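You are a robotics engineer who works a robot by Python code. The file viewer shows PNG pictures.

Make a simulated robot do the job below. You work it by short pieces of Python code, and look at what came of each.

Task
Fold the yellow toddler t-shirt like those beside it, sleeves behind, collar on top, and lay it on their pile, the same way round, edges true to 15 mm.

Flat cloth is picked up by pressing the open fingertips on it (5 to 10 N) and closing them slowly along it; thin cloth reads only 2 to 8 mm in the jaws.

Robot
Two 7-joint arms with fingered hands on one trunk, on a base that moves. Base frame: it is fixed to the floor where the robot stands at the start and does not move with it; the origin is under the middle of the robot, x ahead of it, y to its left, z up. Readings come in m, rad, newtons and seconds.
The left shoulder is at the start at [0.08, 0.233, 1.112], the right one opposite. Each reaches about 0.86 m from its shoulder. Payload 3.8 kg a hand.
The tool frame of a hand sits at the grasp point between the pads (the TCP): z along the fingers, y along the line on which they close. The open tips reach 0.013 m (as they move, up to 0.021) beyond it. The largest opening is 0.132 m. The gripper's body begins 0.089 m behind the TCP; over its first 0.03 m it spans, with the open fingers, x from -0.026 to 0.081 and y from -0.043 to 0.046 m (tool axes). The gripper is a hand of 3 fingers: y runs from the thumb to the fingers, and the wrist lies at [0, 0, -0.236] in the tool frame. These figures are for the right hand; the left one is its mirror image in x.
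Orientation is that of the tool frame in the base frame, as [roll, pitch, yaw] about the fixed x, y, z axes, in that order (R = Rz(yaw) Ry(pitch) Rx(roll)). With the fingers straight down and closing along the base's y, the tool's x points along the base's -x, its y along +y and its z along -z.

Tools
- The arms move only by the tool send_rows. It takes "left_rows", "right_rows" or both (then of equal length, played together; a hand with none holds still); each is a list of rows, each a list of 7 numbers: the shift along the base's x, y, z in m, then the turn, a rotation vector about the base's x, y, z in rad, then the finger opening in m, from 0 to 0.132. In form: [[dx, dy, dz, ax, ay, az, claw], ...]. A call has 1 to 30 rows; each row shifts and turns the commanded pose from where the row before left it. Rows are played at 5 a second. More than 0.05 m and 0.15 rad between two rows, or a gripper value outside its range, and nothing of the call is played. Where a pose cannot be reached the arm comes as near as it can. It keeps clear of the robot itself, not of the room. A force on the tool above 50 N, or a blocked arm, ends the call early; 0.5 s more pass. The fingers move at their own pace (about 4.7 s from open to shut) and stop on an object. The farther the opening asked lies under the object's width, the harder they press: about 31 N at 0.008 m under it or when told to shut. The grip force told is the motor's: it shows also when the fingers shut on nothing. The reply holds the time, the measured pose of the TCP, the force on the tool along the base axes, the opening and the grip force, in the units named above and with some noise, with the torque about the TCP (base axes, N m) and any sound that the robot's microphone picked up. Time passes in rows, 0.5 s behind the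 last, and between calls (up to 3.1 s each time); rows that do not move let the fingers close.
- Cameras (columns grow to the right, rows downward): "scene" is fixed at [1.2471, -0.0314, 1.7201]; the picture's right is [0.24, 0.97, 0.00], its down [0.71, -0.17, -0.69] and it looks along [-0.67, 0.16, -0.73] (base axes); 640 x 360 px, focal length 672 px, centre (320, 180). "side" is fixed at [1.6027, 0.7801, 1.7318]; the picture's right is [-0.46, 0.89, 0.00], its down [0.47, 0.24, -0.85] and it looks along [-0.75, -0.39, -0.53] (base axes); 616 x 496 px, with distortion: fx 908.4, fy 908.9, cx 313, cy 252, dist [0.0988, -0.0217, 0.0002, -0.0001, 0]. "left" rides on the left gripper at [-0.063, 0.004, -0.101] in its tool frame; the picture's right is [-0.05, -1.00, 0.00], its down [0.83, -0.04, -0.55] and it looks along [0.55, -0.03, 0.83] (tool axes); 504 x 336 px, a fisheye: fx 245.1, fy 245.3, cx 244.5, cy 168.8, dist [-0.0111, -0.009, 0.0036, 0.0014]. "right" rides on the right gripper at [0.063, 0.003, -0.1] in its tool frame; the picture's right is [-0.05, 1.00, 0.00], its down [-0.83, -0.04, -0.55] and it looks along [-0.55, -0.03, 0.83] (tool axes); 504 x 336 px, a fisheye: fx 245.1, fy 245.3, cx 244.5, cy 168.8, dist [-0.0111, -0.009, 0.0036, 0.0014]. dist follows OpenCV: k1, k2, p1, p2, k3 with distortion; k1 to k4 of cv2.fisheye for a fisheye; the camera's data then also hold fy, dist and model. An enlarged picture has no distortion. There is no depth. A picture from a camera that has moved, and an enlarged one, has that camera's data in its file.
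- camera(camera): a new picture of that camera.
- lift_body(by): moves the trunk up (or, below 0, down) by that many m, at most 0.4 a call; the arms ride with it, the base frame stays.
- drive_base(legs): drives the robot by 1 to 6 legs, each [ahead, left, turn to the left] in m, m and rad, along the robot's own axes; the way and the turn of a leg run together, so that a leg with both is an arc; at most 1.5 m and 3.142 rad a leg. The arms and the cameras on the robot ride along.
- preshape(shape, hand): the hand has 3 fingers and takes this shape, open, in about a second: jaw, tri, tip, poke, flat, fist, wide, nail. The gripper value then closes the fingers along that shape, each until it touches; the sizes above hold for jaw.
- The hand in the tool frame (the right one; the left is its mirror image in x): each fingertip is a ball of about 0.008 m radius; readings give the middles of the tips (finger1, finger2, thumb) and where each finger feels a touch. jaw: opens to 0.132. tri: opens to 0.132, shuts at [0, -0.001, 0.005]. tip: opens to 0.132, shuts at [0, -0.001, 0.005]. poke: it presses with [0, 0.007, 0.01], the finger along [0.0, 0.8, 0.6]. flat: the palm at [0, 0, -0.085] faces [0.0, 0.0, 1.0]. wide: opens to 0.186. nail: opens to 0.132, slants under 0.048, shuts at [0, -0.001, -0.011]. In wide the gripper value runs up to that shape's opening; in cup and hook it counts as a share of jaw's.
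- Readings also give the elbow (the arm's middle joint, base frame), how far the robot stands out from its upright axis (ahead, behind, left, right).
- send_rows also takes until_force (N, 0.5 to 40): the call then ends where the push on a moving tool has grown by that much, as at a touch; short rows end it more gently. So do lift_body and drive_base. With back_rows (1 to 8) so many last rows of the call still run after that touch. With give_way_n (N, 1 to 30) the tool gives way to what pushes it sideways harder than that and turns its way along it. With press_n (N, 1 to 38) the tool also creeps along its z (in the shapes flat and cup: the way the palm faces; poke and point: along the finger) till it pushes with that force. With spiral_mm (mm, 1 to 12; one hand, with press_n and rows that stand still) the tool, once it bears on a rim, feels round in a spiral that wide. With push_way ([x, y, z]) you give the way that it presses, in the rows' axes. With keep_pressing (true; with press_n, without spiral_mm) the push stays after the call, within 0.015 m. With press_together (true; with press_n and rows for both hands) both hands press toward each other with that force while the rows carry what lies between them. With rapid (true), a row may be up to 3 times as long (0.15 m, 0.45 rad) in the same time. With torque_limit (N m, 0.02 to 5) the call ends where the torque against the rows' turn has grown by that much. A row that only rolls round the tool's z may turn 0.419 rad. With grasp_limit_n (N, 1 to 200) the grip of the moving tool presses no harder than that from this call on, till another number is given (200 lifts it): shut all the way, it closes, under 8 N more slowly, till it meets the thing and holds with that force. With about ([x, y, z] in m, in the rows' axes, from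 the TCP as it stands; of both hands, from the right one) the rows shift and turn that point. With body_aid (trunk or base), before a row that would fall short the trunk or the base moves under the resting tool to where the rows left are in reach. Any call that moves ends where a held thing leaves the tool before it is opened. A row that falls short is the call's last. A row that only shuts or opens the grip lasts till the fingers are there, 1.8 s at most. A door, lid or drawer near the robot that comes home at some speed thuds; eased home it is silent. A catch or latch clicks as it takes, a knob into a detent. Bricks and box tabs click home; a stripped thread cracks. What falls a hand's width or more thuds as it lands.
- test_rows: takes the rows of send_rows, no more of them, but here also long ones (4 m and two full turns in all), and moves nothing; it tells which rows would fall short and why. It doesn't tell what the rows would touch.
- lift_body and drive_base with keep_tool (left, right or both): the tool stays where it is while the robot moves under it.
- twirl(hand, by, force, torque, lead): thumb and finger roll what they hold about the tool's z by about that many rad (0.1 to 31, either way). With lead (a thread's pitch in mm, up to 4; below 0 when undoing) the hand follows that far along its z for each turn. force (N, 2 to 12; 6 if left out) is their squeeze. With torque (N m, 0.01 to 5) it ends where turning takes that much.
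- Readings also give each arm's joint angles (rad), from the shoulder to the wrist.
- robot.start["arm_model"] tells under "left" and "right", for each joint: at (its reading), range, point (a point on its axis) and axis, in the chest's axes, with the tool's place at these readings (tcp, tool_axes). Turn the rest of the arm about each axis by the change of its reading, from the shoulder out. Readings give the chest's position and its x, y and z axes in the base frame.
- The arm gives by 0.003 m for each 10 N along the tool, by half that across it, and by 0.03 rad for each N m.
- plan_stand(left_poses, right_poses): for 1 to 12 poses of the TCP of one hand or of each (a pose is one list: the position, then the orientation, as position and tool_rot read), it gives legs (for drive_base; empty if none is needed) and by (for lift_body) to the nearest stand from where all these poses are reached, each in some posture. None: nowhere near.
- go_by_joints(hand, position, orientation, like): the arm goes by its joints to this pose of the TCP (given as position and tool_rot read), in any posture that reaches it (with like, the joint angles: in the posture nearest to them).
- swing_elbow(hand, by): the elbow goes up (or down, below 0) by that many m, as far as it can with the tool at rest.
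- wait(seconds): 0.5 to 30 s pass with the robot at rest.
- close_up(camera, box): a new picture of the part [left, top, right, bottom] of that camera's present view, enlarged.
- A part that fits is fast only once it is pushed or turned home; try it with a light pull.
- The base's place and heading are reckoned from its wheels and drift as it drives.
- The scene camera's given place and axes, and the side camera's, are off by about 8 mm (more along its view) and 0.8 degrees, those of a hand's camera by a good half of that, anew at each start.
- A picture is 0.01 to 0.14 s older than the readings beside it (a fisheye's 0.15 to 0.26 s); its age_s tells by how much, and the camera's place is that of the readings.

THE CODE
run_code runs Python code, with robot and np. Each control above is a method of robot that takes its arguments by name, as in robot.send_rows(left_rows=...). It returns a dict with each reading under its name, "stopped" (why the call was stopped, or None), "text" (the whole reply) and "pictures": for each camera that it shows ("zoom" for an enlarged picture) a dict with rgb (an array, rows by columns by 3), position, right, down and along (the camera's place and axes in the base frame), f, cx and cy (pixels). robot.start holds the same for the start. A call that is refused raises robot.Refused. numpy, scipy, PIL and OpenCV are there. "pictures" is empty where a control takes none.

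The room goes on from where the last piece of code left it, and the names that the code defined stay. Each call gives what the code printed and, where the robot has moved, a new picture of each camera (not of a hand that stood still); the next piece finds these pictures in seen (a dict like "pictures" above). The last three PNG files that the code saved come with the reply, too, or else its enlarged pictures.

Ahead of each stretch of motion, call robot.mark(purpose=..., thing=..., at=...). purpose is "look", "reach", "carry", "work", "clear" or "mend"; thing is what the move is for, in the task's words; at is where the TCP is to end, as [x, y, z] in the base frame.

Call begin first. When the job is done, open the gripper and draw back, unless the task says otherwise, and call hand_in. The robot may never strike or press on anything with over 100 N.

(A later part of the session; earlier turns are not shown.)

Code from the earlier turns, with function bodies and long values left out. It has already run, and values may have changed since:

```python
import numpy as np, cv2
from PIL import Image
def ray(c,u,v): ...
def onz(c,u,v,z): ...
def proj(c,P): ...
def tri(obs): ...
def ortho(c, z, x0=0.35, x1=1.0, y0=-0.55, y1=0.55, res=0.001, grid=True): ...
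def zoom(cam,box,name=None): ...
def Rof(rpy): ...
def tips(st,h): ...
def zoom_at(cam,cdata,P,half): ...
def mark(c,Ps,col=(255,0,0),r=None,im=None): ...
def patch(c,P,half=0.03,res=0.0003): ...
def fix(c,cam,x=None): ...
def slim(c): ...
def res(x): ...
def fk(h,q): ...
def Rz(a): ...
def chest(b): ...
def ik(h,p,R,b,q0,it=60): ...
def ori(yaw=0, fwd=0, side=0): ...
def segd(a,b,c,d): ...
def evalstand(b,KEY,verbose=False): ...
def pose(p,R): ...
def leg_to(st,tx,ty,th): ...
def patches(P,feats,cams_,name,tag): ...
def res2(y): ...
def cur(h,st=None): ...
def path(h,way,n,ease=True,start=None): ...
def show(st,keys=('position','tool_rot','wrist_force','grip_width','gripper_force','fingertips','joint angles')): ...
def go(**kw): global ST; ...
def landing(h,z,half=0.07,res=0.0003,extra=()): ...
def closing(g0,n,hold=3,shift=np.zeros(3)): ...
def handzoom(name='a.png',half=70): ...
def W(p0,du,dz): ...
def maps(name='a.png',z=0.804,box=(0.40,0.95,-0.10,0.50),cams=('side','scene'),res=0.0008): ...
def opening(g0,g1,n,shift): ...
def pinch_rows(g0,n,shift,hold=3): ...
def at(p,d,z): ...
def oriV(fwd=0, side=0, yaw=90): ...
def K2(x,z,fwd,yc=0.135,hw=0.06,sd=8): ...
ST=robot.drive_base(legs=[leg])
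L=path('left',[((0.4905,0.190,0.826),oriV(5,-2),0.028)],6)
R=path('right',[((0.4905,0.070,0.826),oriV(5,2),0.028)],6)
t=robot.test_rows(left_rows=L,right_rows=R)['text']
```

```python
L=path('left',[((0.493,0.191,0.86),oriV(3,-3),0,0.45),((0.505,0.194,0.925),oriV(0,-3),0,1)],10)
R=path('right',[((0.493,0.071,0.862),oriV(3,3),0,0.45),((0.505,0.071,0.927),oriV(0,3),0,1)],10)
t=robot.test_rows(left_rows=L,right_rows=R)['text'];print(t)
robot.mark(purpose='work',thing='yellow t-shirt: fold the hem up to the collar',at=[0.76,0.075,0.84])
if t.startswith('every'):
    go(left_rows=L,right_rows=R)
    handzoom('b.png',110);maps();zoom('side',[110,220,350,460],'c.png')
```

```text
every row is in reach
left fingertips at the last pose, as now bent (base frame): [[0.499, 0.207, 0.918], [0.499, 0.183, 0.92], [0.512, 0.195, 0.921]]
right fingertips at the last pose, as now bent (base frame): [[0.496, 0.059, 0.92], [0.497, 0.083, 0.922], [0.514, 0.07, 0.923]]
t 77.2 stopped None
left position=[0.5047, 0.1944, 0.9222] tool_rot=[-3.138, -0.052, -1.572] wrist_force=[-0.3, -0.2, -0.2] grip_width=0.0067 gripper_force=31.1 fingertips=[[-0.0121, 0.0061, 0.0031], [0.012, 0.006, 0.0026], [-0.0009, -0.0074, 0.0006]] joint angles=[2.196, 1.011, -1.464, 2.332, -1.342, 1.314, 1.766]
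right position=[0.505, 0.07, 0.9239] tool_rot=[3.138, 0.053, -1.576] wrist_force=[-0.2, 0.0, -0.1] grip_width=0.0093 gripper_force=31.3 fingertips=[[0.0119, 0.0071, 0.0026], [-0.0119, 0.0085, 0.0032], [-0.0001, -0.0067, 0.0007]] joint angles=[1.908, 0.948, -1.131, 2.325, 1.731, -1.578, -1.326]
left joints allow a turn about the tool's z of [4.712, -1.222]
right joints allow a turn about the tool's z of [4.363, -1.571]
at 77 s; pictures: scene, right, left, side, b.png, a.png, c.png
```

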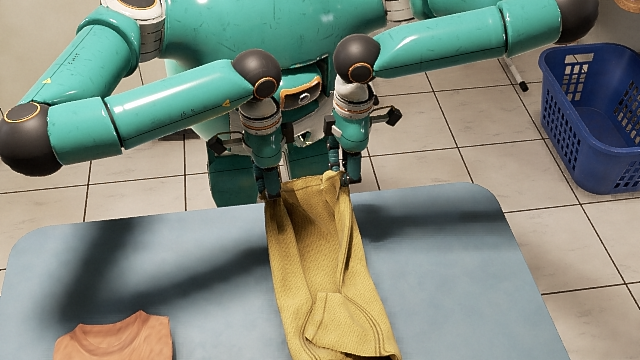

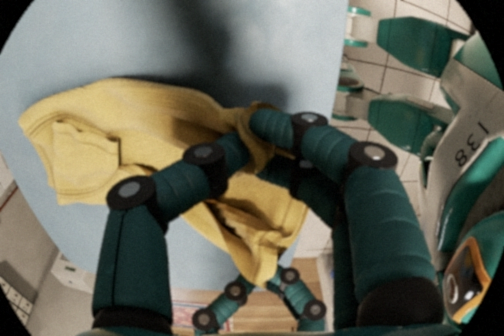

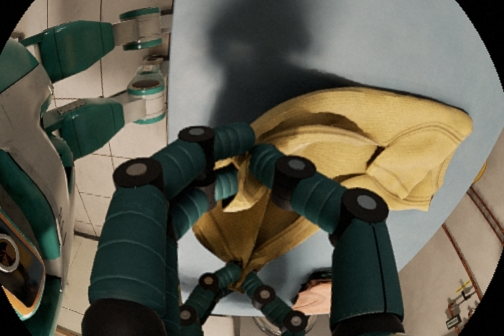

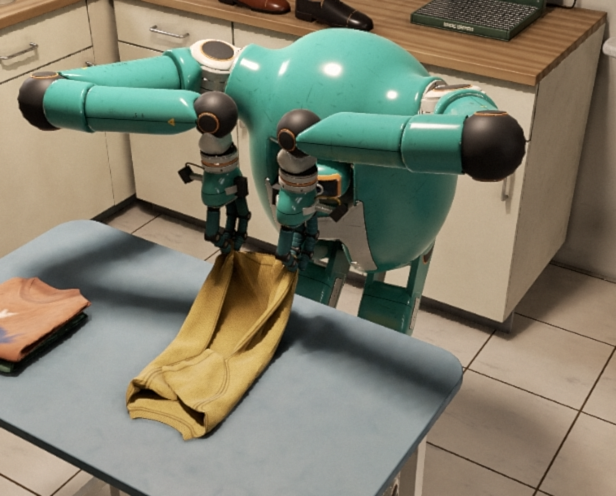

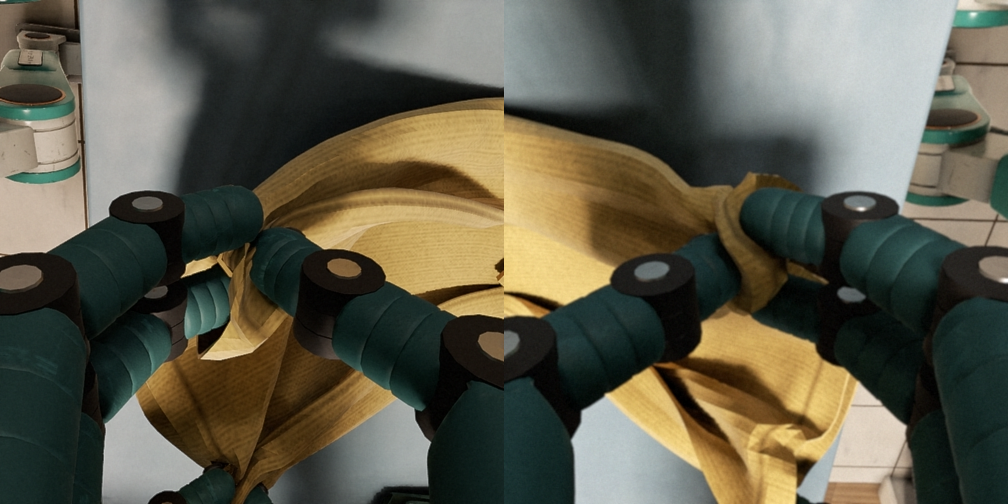

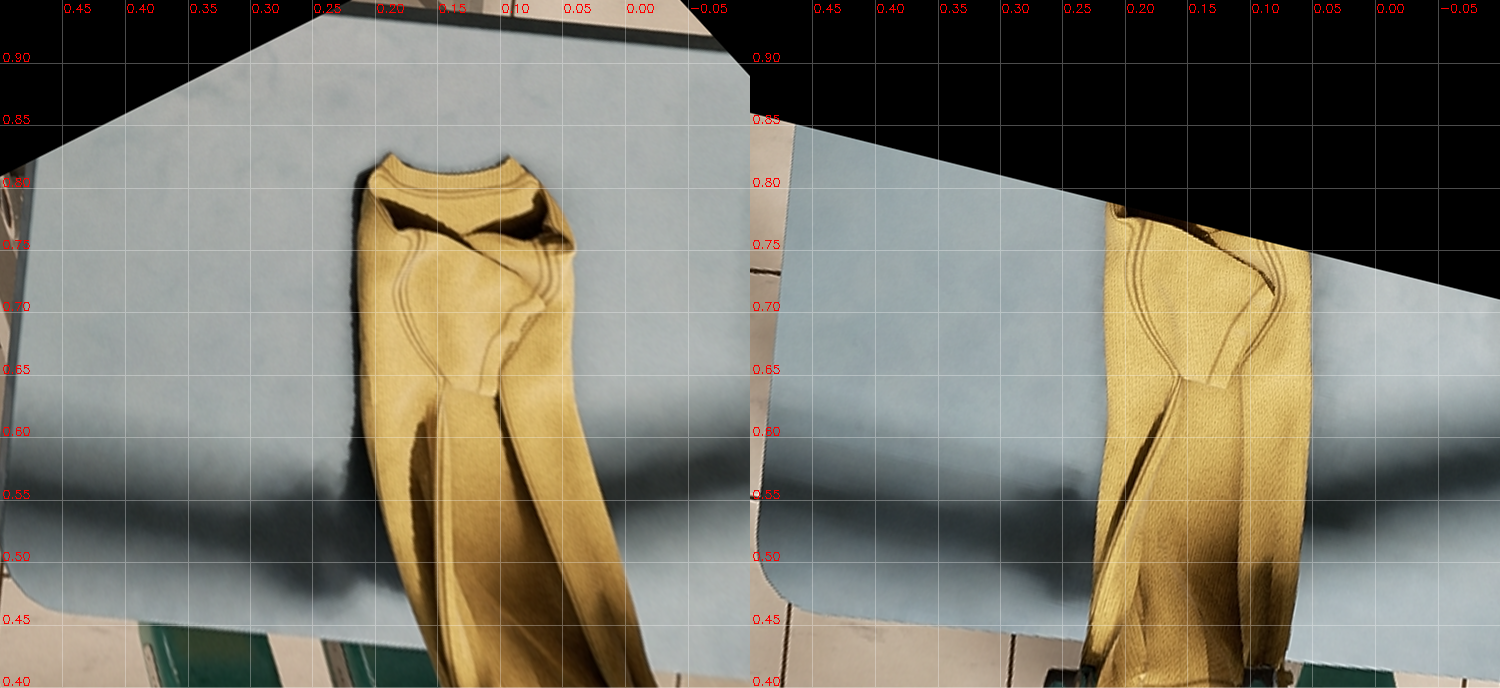

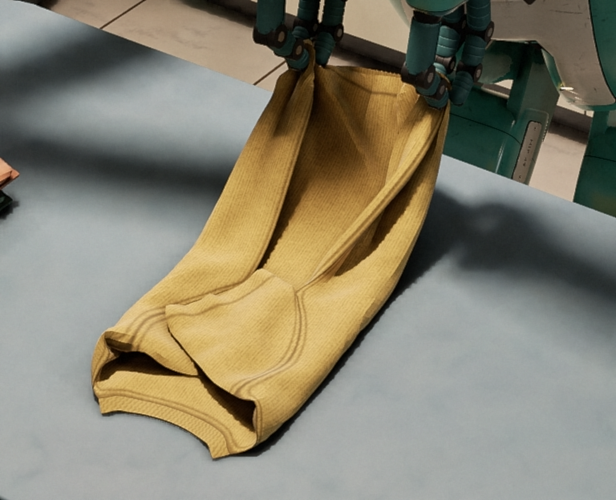

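```python
L=path('left',[((0.55,0.185,0.958),oriV(-3,-6),0,0.45),((0.615,0.176,0.972),oriV(-8,-9),0,1)],11)
R=path('right',[((0.55,0.069,0.960),oriV(-3,6),0,0.45),((0.615,0.069,0.974),oriV(-8,8),0,1)],11)
t=robot.test_rows(left_rows=L,right_rows=R)['text'];print(t)
if t.startswith('every'):
    go(left_rows=L,right_rows=R)
    ST=robot.drive_base(legs=[[0.06,0,0]]);show(ST);print(ST['robot x, y, heading'])
    handzoom('b.png',130);maps();zoom('side',[90,200,330,460],'c.png')
```

```text
every row is in reach
left fingertips at the last pose, as now bent (base frame): [[0.609, 0.188, 0.968], [0.609, 0.164, 0.971], [0.622, 0.176, 0.97]]
right fingertips at the last pose, as now bent (base frame): [[0.607, 0.058, 0.97], [0.606, 0.082, 0.974], [0.622, 0.07, 0.972]]
t 80.0 stopped None
left position=[0.6149, 0.1759, 0.9718] tool_rot=[2.997, -0.157, -1.567] wrist_force=[-0.3, -0.2, -0.1] grip_width=0.0067 gripper_force=30.7 fingertips=[[-0.0121, 0.0061, 0.0031], [0.012, 0.006, 0.0026], [-0.0009, -0.0074, 0.0006]] joint angles=[2.135, 0.97, -1.375, 1.798, -1.117, 1.452, 1.278]
right position=[0.6149, 0.0692, 0.9744] tool_rot=[3.0, 0.138, -1.569] wrist_force=[0.0, 0.1, -0.2] grip_width=0.0093 gripper_force=30.8 fingertips=[[0.0119, 0.0071, 0.0026], [-0.0119, 0.0085, 0.0032], [-0.0001, -0.0067, 0.0007]] joint angles=[1.916, 0.948, -1.066, 1.815, 1.89, -1.672, -1.81]
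left joints allow a turn about the tool's z of [4.363, -2.443]
right joints allow a turn about the tool's z of [5.411, -1.222]
t 81.6 stopped None
left position=[0.6747, 0.1755, 0.972] tool_rot=[2.998, -0.157, -1.567] wrist_force=[-0.2, 0.0, -0.2] grip_width=0.0067 gripper_force=30.9 fingertips=[[-0.0121, 0.0061, 0.0031], [0.012, 0.006, 0.0026], [-0.0009, -0.0074, 0.0006]] joint angles=[2.136, 0.97, -1.375, 1.799, -1.117, 1.45, 1.278]
right position=[0.6747, 0.0692, 0.9744] tool_rot=[3.0, 0.138, -1.567] wrist_force=[-0.2, 0.2, 0.1] grip_width=0.0093 gripper_force=30.9 fingertips=[[0.0119, 0.0071, 0.0026], [-0.0119, 0.0085, 0.0032], [-0.0001, -0.0067, 0.0007]] joint angles=[1.915, 0.948, -1.066, 1.815, 1.89, -1.672, -1.81]
[0.2334, 0.1332, -0.001]
at 84 s; pictures: scene, right, left, side, b.png, a.png, c.png
```

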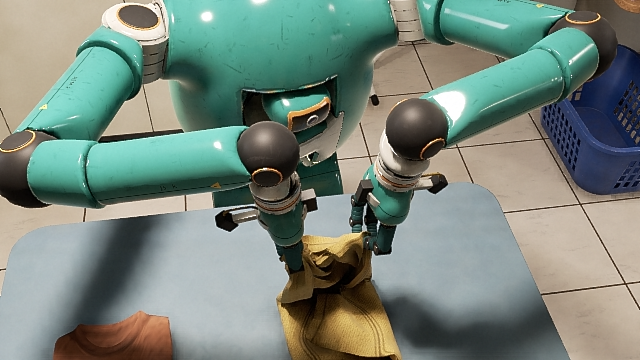

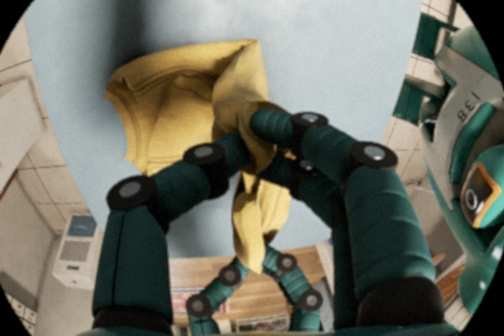

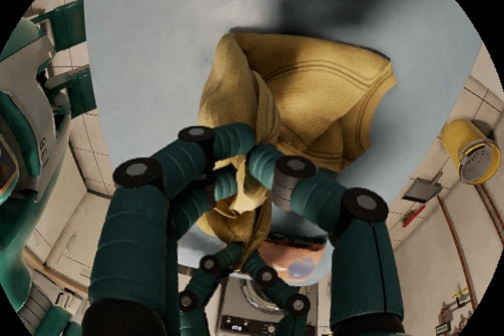

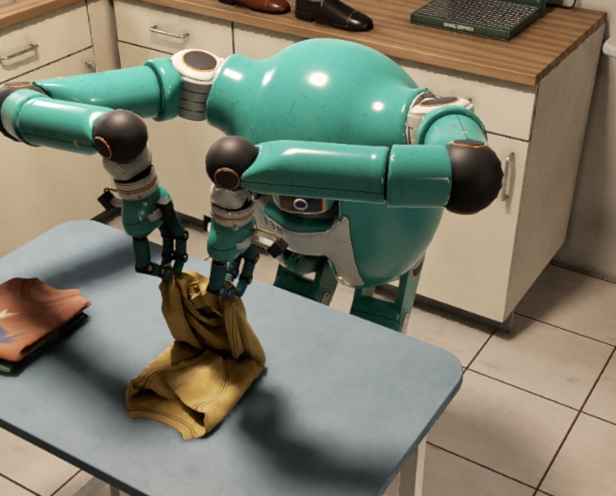

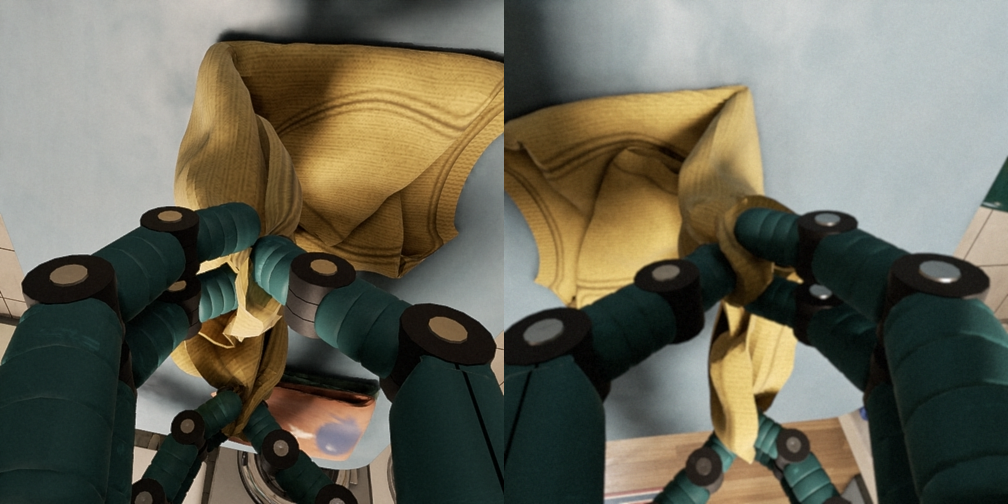

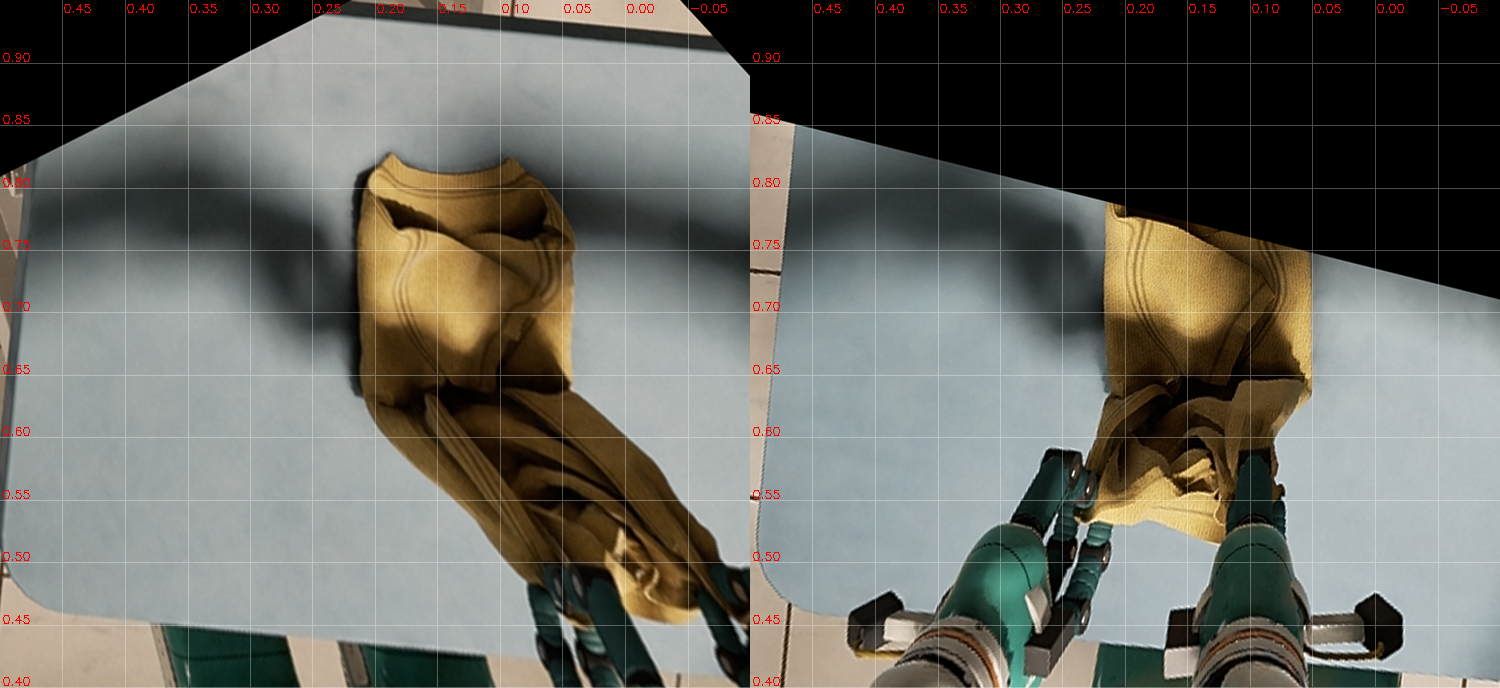

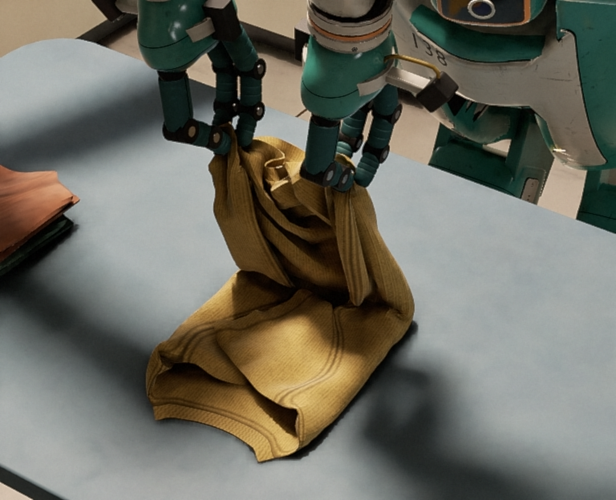

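```python
L=path('left',[((0.675,0.217,0.985),oriV(-8,-4),0)],8)
R=path('right',[((0.675,0.043,0.987),oriV(-8,4),0)],8)
t=robot.test_rows(left_rows=L,right_rows=R)['text'];print(t)
robot.mark(purpose='mend',thing='yellow t-shirt: draw the sagging hem flat',at=[0.675,0.043,0.987])
if t.startswith('every'):
    go(left_rows=L,right_rows=R,until_force=3.5)
    handzoom('b.png',130);zoom('scene',[240,215,440,328],'a.png');zoom('side',[100,240,320,450],'c.png')
```

```text
every row is in reach
left fingertips at the last pose, as now bent (base frame): [[0.669, 0.229, 0.982], [0.669, 0.205, 0.983], [0.682, 0.217, 0.983]]
right fingertips at the last pose, as now bent (base frame): [[0.668, 0.031, 0.984], [0.667, 0.055, 0.986], [0.682, 0.043, 0.985]]
t 90.0 stopped None
left position=[0.6757, 0.2169, 0.9845] tool_rot=[3.004, -0.07, -1.567] wrist_force=[-0.2, -1.3, -0.4] grip_width=0.0067 gripper_force=30.9 fingertips=[[-0.0121, 0.0061, 0.0031], [0.012, 0.006, 0.0026], [-0.0009, -0.0074, 0.0006]] joint angles=[2.162, 1.037, -1.382, 1.82, -1.112, 1.55, 1.257]
right position=[0.6756, 0.0423, 0.9866] tool_rot=[2.998, 0.068, -1.574] wrist_force=[0.1, 1.1, 0.0] grip_width=0.009 gripper_force=30.5 fingertips=[[0.0119, 0.0071, 0.0026], [-0.0119, 0.0085, 0.0032], [-0.0001, -0.0067, 0.0007]] joint angles=[1.941, 0.983, -1.066, 1.815, 1.909, -1.751, -1.815]
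left joints allow a turn about the tool's z of [4.363, -2.269]
right joints allow a turn about the tool's z of [5.411, -1.222]
at 90 s; pictures: scene, right, left, side, b.png, a.png, c.png
```

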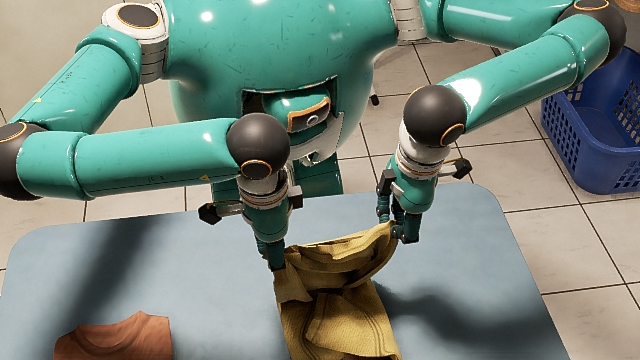

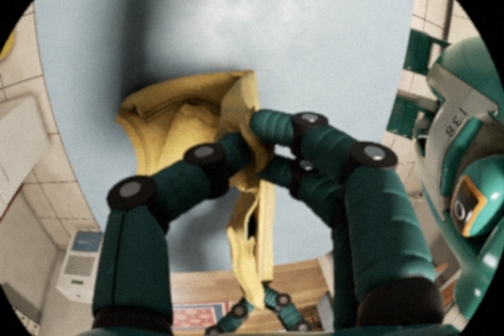

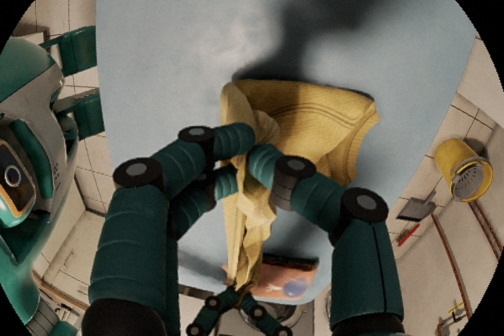

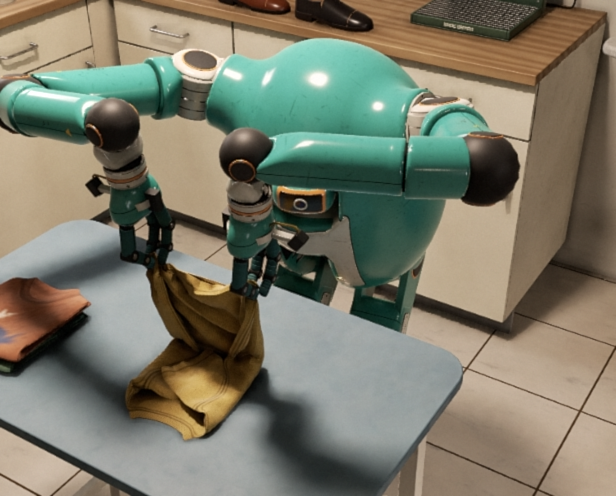

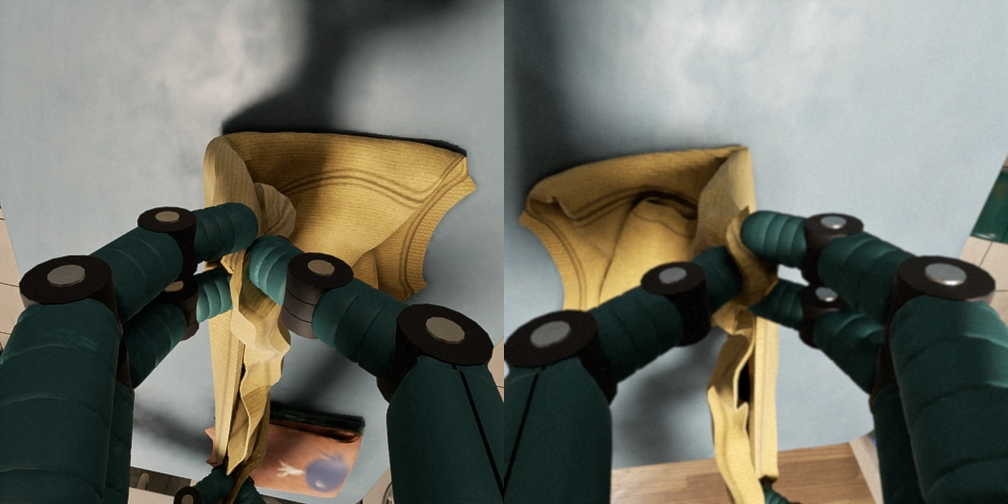

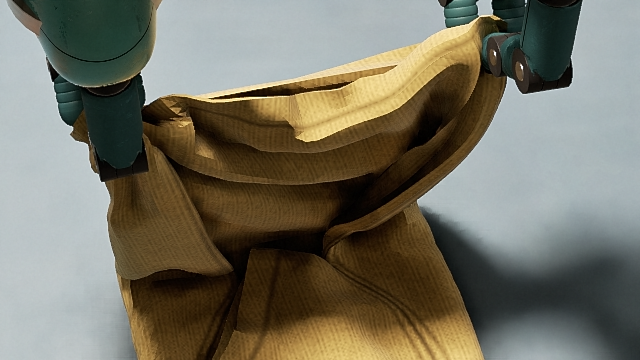

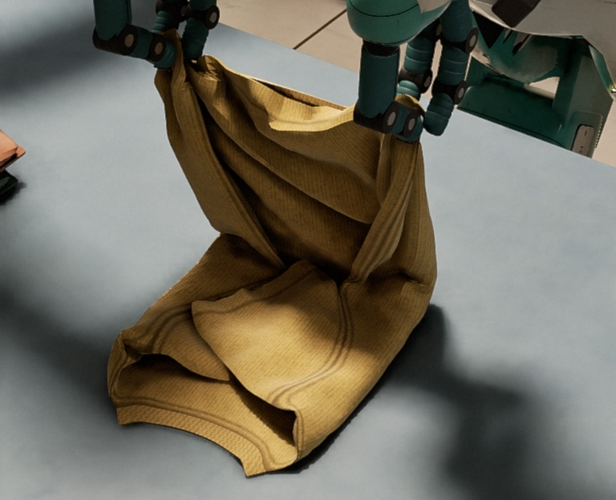

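```python
L=path('left',[((0.735,0.215,0.956),oriV(-12,-3),0),((0.780,0.212,0.906),oriV(-17,-3),0),((0.802,0.206,0.860),oriV(-20,-2),0)],18)
R=path('right',[((0.735,0.046,0.958),oriV(-12,3),0),((0.780,0.050,0.908),oriV(-17,3),0),((0.802,0.057,0.862),oriV(-20,2),0)],18)
t=robot.test_rows(left_rows=L,right_rows=R)['text'];print(t)
robot.mark(purpose='work',thing='yellow t-shirt: fold the hem up to the collar',at=[0.802,0.057,0.85])
if t.startswith('every'):
    go(left_rows=L,right_rows=R)
    handzoom('b.png',130);maps(z=0.82,box=(0.55,0.9,-0.02,0.3),res=0.0005);zoom('side',[90,300,290,460],'c.png')
```

```text
every row is in reach
left fingertips at the last pose, as now bent (base frame): [[0.795, 0.218, 0.859], [0.795, 0.194, 0.86], [0.808, 0.206, 0.857]]
right fingertips at the last pose, as now bent (base frame): [[0.794, 0.045, 0.861], [0.793, 0.069, 0.862], [0.808, 0.058, 0.859]]
t 94.1 stopped None
left position=[0.8023, 0.2069, 0.8597] tool_rot=[2.793, -0.035, -1.573] wrist_force=[-0.3, -0.3, 0.0] grip_width=0.0067 gripper_force=31.4 fingertips=[[-0.0121, 0.0061, 0.0031], [0.012, 0.006, 0.0026], [0.0002, -0.0055, 0.0001]] joint angles=[1.967, 0.569, -1.484, 0.866, -1.173, 1.696, 0.702]
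right position=[0.8019, 0.0579, 0.8619] tool_rot=[2.798, 0.039, -1.573] wrist_force=[0.0, 0.0, 0.3] grip_width=0.0087 gripper_force=31.0 fingertips=[[0.0119, 0.0071, 0.0026], [-0.0119, 0.0085, 0.0032], [-0.0001, -0.0067, 0.0007]] joint angles=[1.868, 0.557, -1.222, 0.883, 1.752, -1.799, -2.396]
left joints allow a turn about the tool's z of [3.665, -2.443]
right joints allow a turn about the tool's z of [5.411, -0.524]
at 94 s; pictures: scene, right, left, side, b.png, a.png, c.png
```

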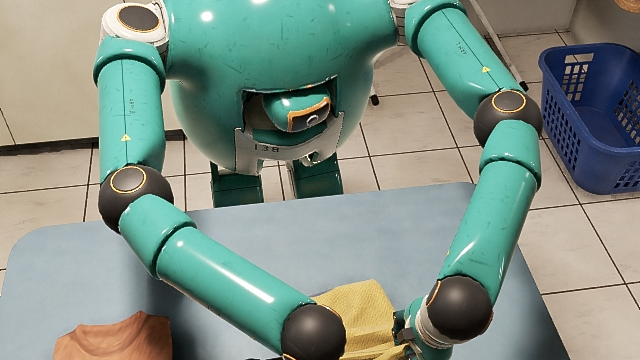

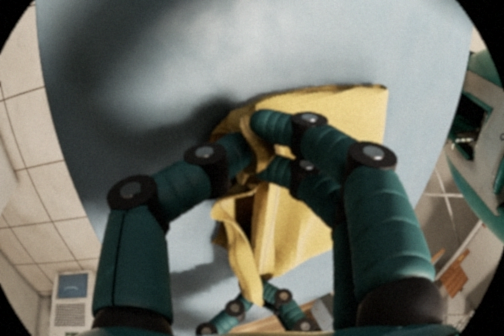

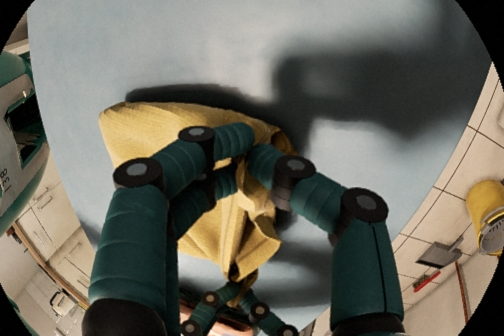

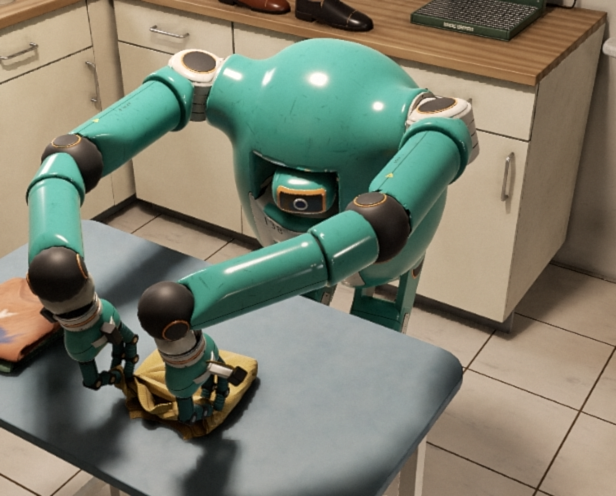

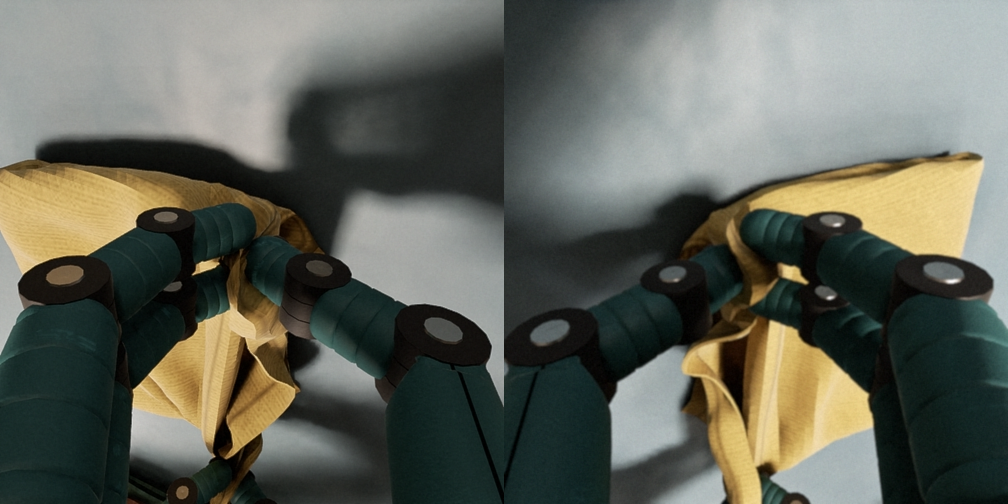

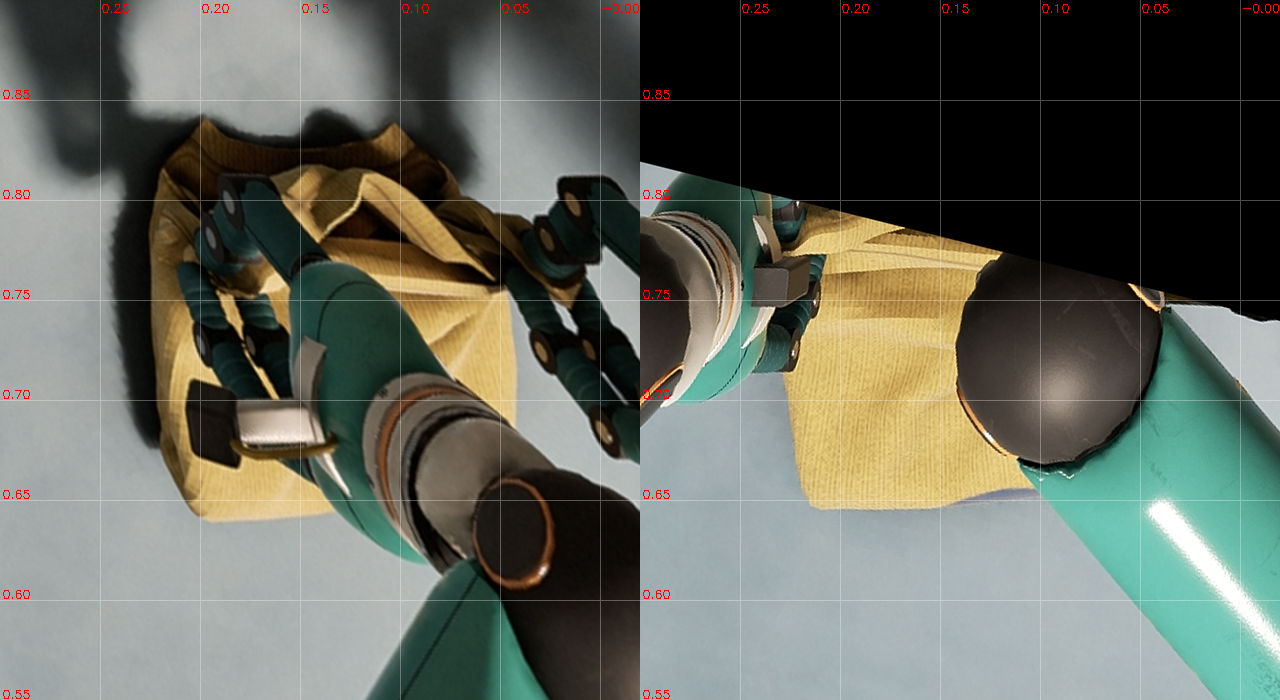

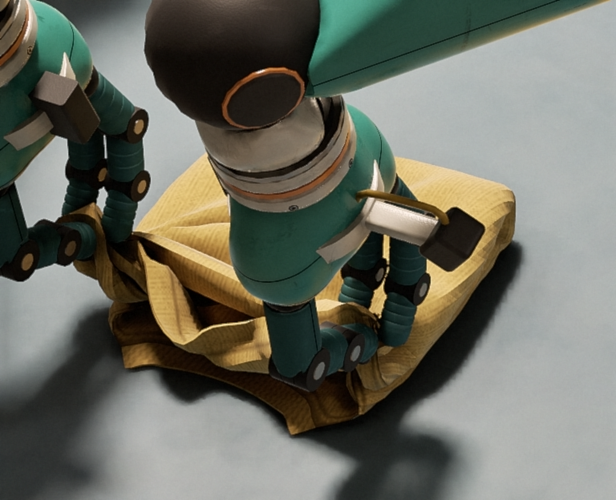

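```python
L=path('left',[((0.800,0.203,0.849),oriV(-22,-2),0)],4);R=path('right',[((0.800,0.062,0.851),oriV(-22,2),0)],4)
L+=opening(0.006,0.034,6,[0.006,0,0.008]);R+=opening(0.008,0.036,6,[0.006,0,0.008])
robot.mark(purpose='clear',thing='yellow t-shirt: let go of the hem',at=[0.80,0.05,0.92])
go(left_rows=L,right_rows=R)
L=path('left',[((0.803,0.208,0.895),oriV(-16,-2),0.036),((0.76,0.235,0.93),oriV(0,-2),0.04)],10);R=path('right',[((0.803,0.055,0.895),oriV(-16,2),0.036),((0.76,0.02,0.93),oriV(0,2),0.04)],10)
go(left_rows=L,right_rows=R)
handzoom('b.png',130);maps(z=0.82,box=(0.55,0.9,-0.02,0.3),res=0.0005);zoom('side',[90,300,290,460],'c.png')
```

```text
t 96.7 stopped None
left position=[0.8057, 0.2022, 0.8572] tool_rot=[2.76, -0.035, -1.571] wrist_force=[-0.3, -0.2, -0.1] grip_width=0.0333 gripper_force=0.0 fingertips=[[-0.0123, 0.0252, 0.0053], [0.0119, 0.0253, 0.0047], [-0.0002, -0.0268, 0.0033]] joint angles=[1.965, 0.504, -1.484, 0.738, -1.164, 1.74, 0.646]
right position=[0.8059, 0.0613, 0.8586] tool_rot=[2.756, 0.035, -1.565] wrist_force=[0.3, 0.1, 0.1] grip_width=0.0354 gripper_force=0.1 fingertips=[[0.0117, 0.0256, 0.0049], [-0.0121, 0.0257, 0.0055], [-0.0008, -0.0274, 0.0042]] joint angles=[1.881, 0.483, -1.227, 0.731, 1.747, -1.84, -2.477]
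left joints allow a turn about the tool's z of [3.665, -2.443]
right joints allow a turn about the tool's z of [5.585, -0.524]
t 99.3 stopped None
left position=[0.7599, 0.2351, 0.9303] tool_rot=[-3.142, -0.035, -1.576] wrist_force=[-0.1, -0.1, 0.1] grip_width=0.0386 gripper_force=0.1 fingertips=[[-0.0125, 0.0266, 0.0048], [0.0118, 0.0269, 0.0048], [-0.0006, -0.0282, 0.0042]] joint angles=[2.103, 0.979, -1.482, 1.653, -1.318, 1.452, 1.105]
right position=[0.7595, 0.0203, 0.93] tool_rot=[-3.141, 0.03, -1.571] wrist_force=[0.0, 0.1, 0.0] grip_width=0.0386 gripper_force=0.0 fingertips=[[0.0119, 0.0271, 0.005], [-0.0119, 0.0267, 0.0051], [0.0001, -0.0289, 0.0043]] joint angles=[1.885, 0.956, -1.164, 1.662, 1.665, -1.651, -2.009]
left joints allow a turn about the tool's z of [4.014, -1.92]
right joints allow a turn about the tool's z of [5.061, -0.873]
at 99 s; pictures: scene, right, left, side, b.png, a.png, c.png
```

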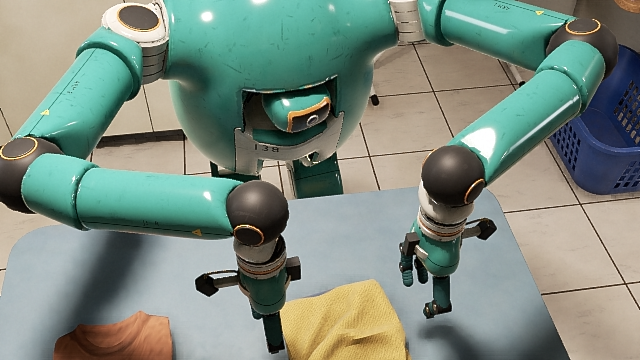

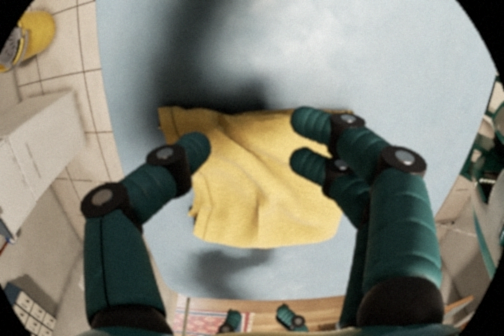

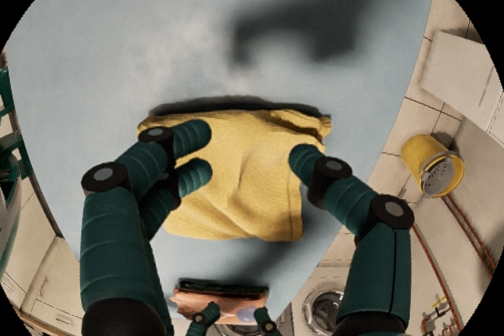

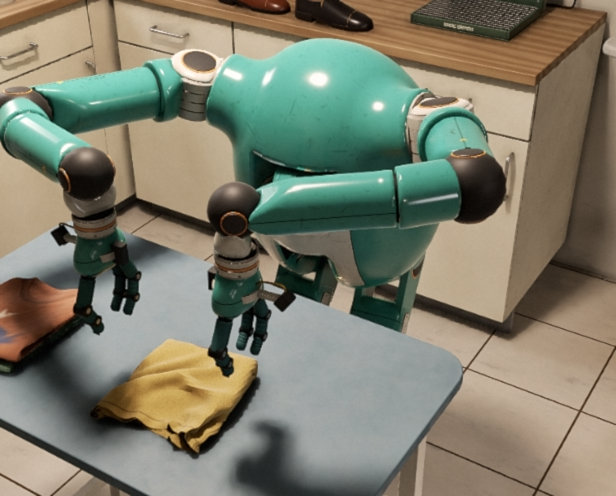

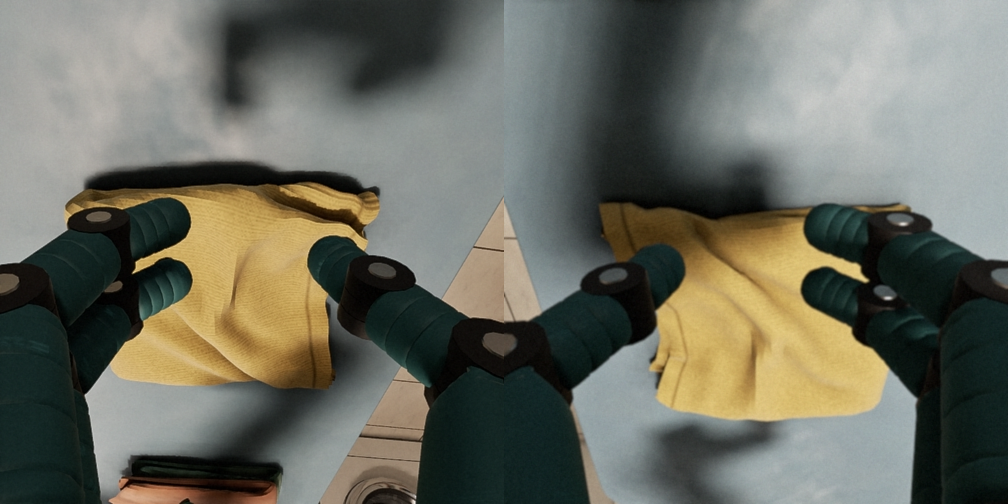

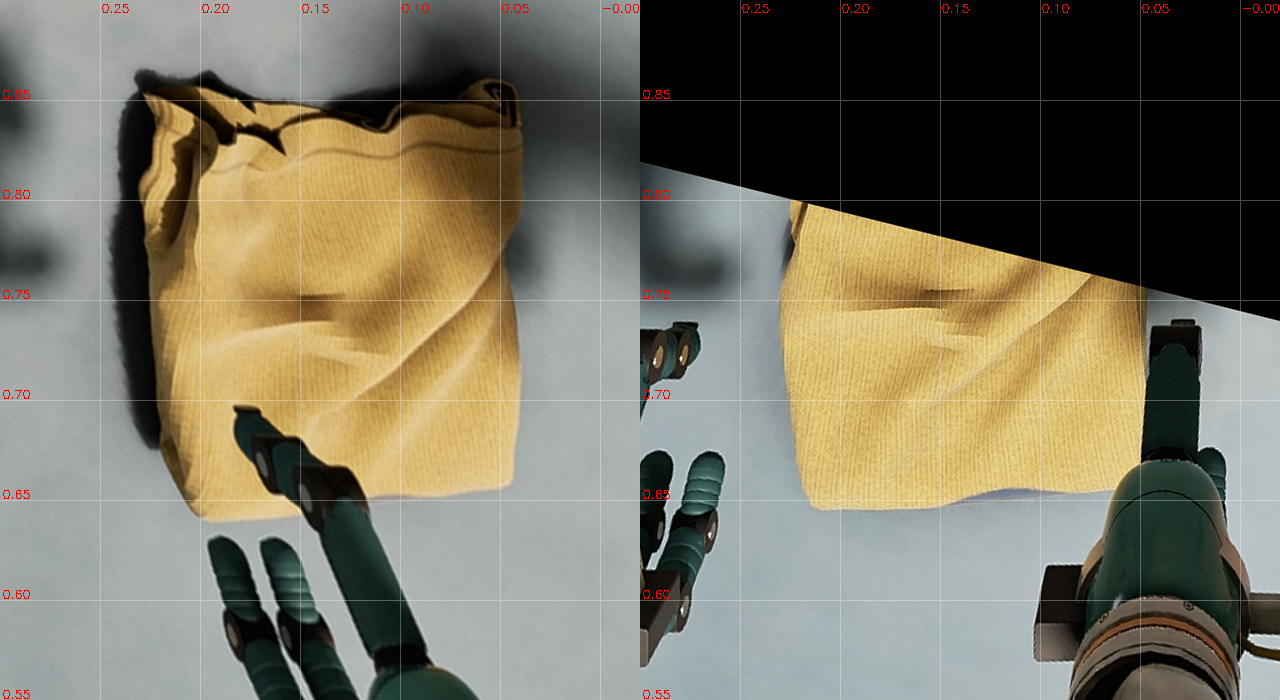

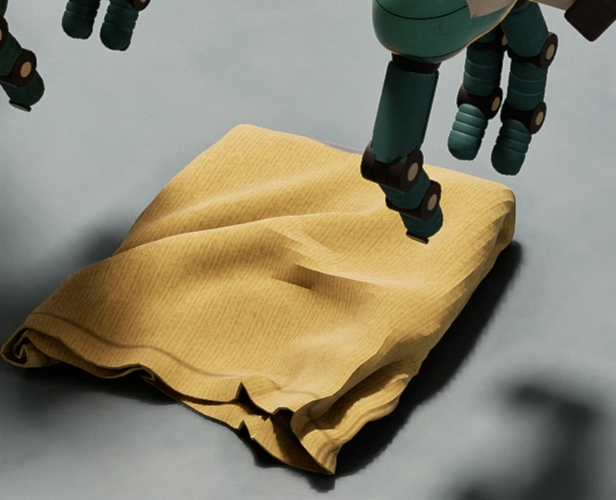

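```python
def sq(im,w=616,h=504):return cv2.copyMakeBorder(im,0,h-im.shape[0],0,w-im.shape[1],0)
zs=fix(zoom('side',[80,320,280,470]),'side');zl=fix(zoom('left',[125,80,345,260]),'left');zr=fix(zoom('right',[145,80,365,265]),'right');zc=fix(zoom('scene',[270,265,430,360]),'scene')
Image.fromarray(np.vstack([np.hstack([sq(zs['rgb'],640),sq(zc['rgb'],640)]),np.hstack([sq(zl['rgb'],640),sq(zr['rgb'],640)])])).save('a.png')
Image.fromarray(np.hstack([ortho(c,0.825,0.58,0.9,0.0,0.28,0.0006) for c in(zl,zr,zs)])).save('b.png')
```

```text
at 99 s; pictures: a.png, b.png
```

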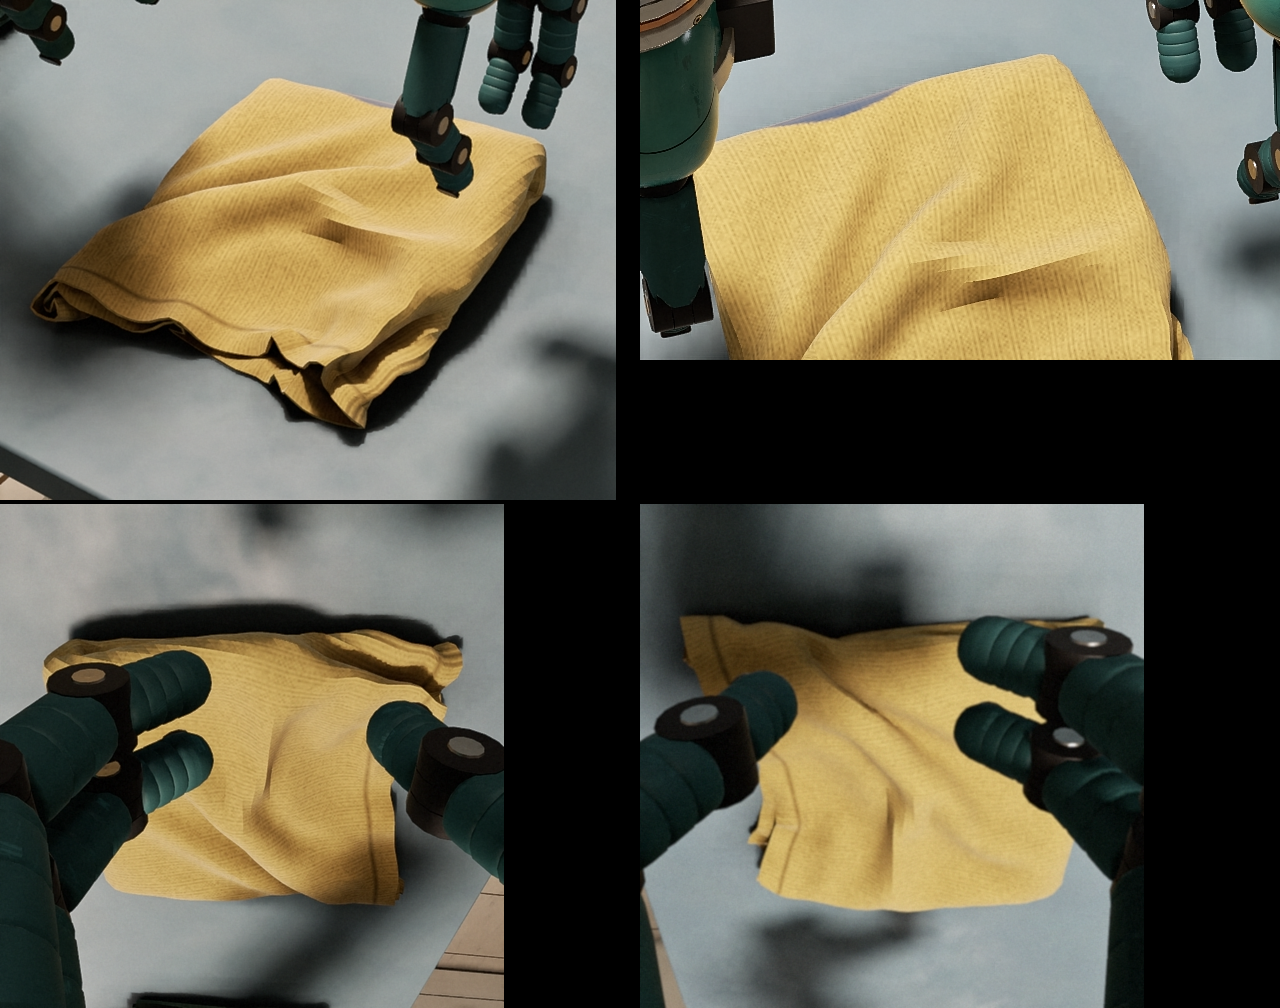

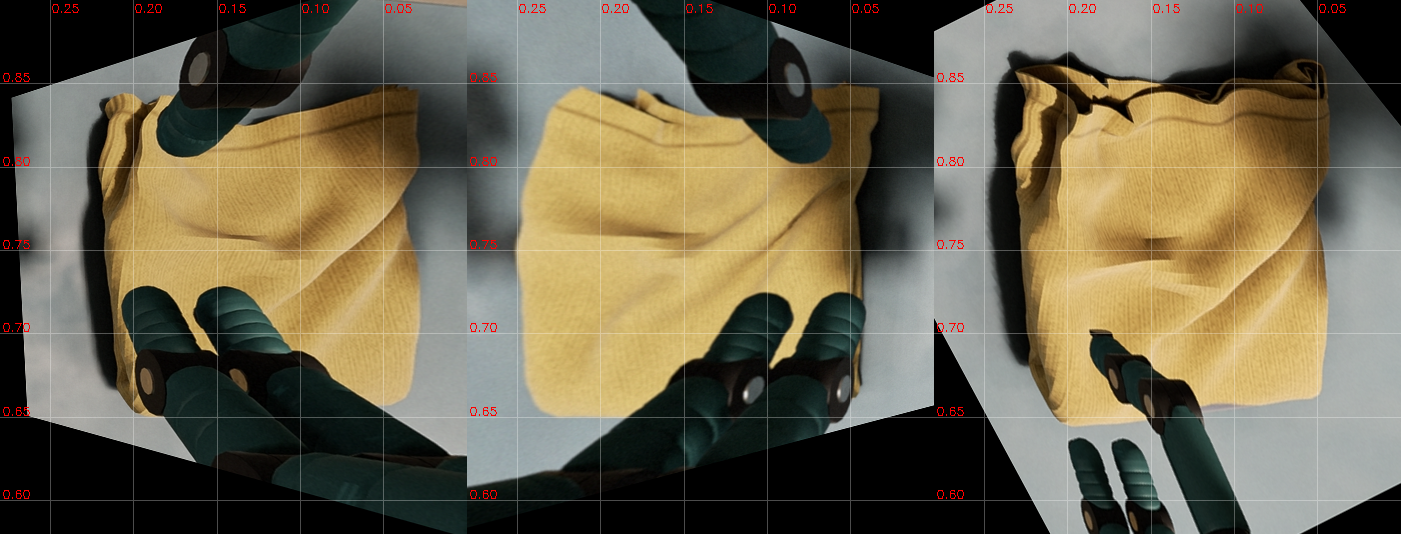

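```python
print('hemR top',tri([(zs,53,277),(zl,398,400),(zr,40,112)]))
print('hemR low',tri([(zs,31,310),(zl,404,388),(zr,44,156)]))
print('hemL low',tri([(zs,362,429),(zl,460,150)]))
print('notch top',tri([(zs,273,337),(zr,118,302)]),tri([(zs,274,376),(zr,108,338)]))
print('dent',tri([(zs,328,220),(zl,245,325),(zr,249,290),(zc,303,310)]))
print('fold L top',tri([(zs,542,145),(zl,46,152),(zc,410,55)]))
print('fold R',tri([(zs,272,79),(zl,112,382),(zr,462,120)]))
# collar half's edge on the table
print(onz(zs,290,418,0.804),onz(zr,445,113,0.804))
print(ST['text'])
```

```text
hemR top (array([0.8444, 0.0378, 0.8269]), [0.008, 0.0035, 0.006])
hemR low (array([0.8534, 0.0482, 0.8243]), [0.0072, 0.005, 0.0058])
hemL low (array([0.8451, 0.2139, 0.8112]), [0.0074, 0.0074])
notch top (array([0.831 , 0.156 , 0.8216]), [0.0075, 0.0075]) (array([0.8471, 0.1763, 0.8245]), [0.0004, 0.0004])
dent (array([0.7553, 0.1318, 0.8385]), [0.0138, 0.0178, 0.0042, 0.0089])
fold L top (array([0.6585, 0.2087, 0.836 ]), [0.002, 0.002, 0.0008])
fold R (array([0.6628, 0.0476, 0.8267]), [0.0032, 0.0032, 0.0007])
[0.85   0.1847 0.804 ] [0.6616 0.0527 0.804 ]
time: 99.3
left_position: [0.7599, 0.2351, 0.9303]
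left_tool_rot: [-3.142, -0.035, -1.576]
left_wrist_force: [-0.1, -0.1, 0.1]
left_ft_torque: [0.03, -0.03, 0.0]
left_grip_width: 0.0386
left_gripper_force: 0.1
left_shape: jaw
left_fingertips: [[-0.0125, 0.0266, 0.0048], [0.0118, 0.0269, 0.0048], [-0.0006, -0.0282, 0.0042]]
left_joint angles: [2.103, 0.979, -1.482, 1.653, -1.318, 1.452, 1.105]
left_elbow: [0.603, 0.4971, 1.1859]
right_position: [0.7595, 0.0203, 0.93]
right_tool_rot: [-3.141, 0.03, -1.571]
right_wrist_force: [0.0, 0.1, 0.0]
right_ft_torque: [-0.02, 0.0, 0.0]
right_grip_width: 0.0386
right_gripper_force: 0.0
right_shape: jaw
right_fingertips: [[0.0119, 0.0271, 0.005], [-0.0119, 0.0267, 0.0051], [0.0001, -0.0289, 0.0043]]
right_joint angles: [1.885, 0.956, -1.164, 1.662, 1.665, -1.651, -2.009]
right_elbow: [0.607, -0.242, 1.132]
left joints allow a turn about the tool's z of: [4.014, -1.92]
right joints allow a turn about the tool's z of: [5.061, -0.873]
trunk travel left (down, up): [-0.398, 0.083]
robot x, y, heading: [0.2336, 0.1333, -0.001]
stands out: [0.6, 0.28, 0.44, 0.44]
chest position: [0.2695, 0.1325, 1.0986]
chest axes: [[0.9129, -0.0004, -0.4081], [0.0004, 1.0, -0.0001], [0.4081, -0.0001, 0.9129]]
at 99 s; pictures: none, as the robot has not moved
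```

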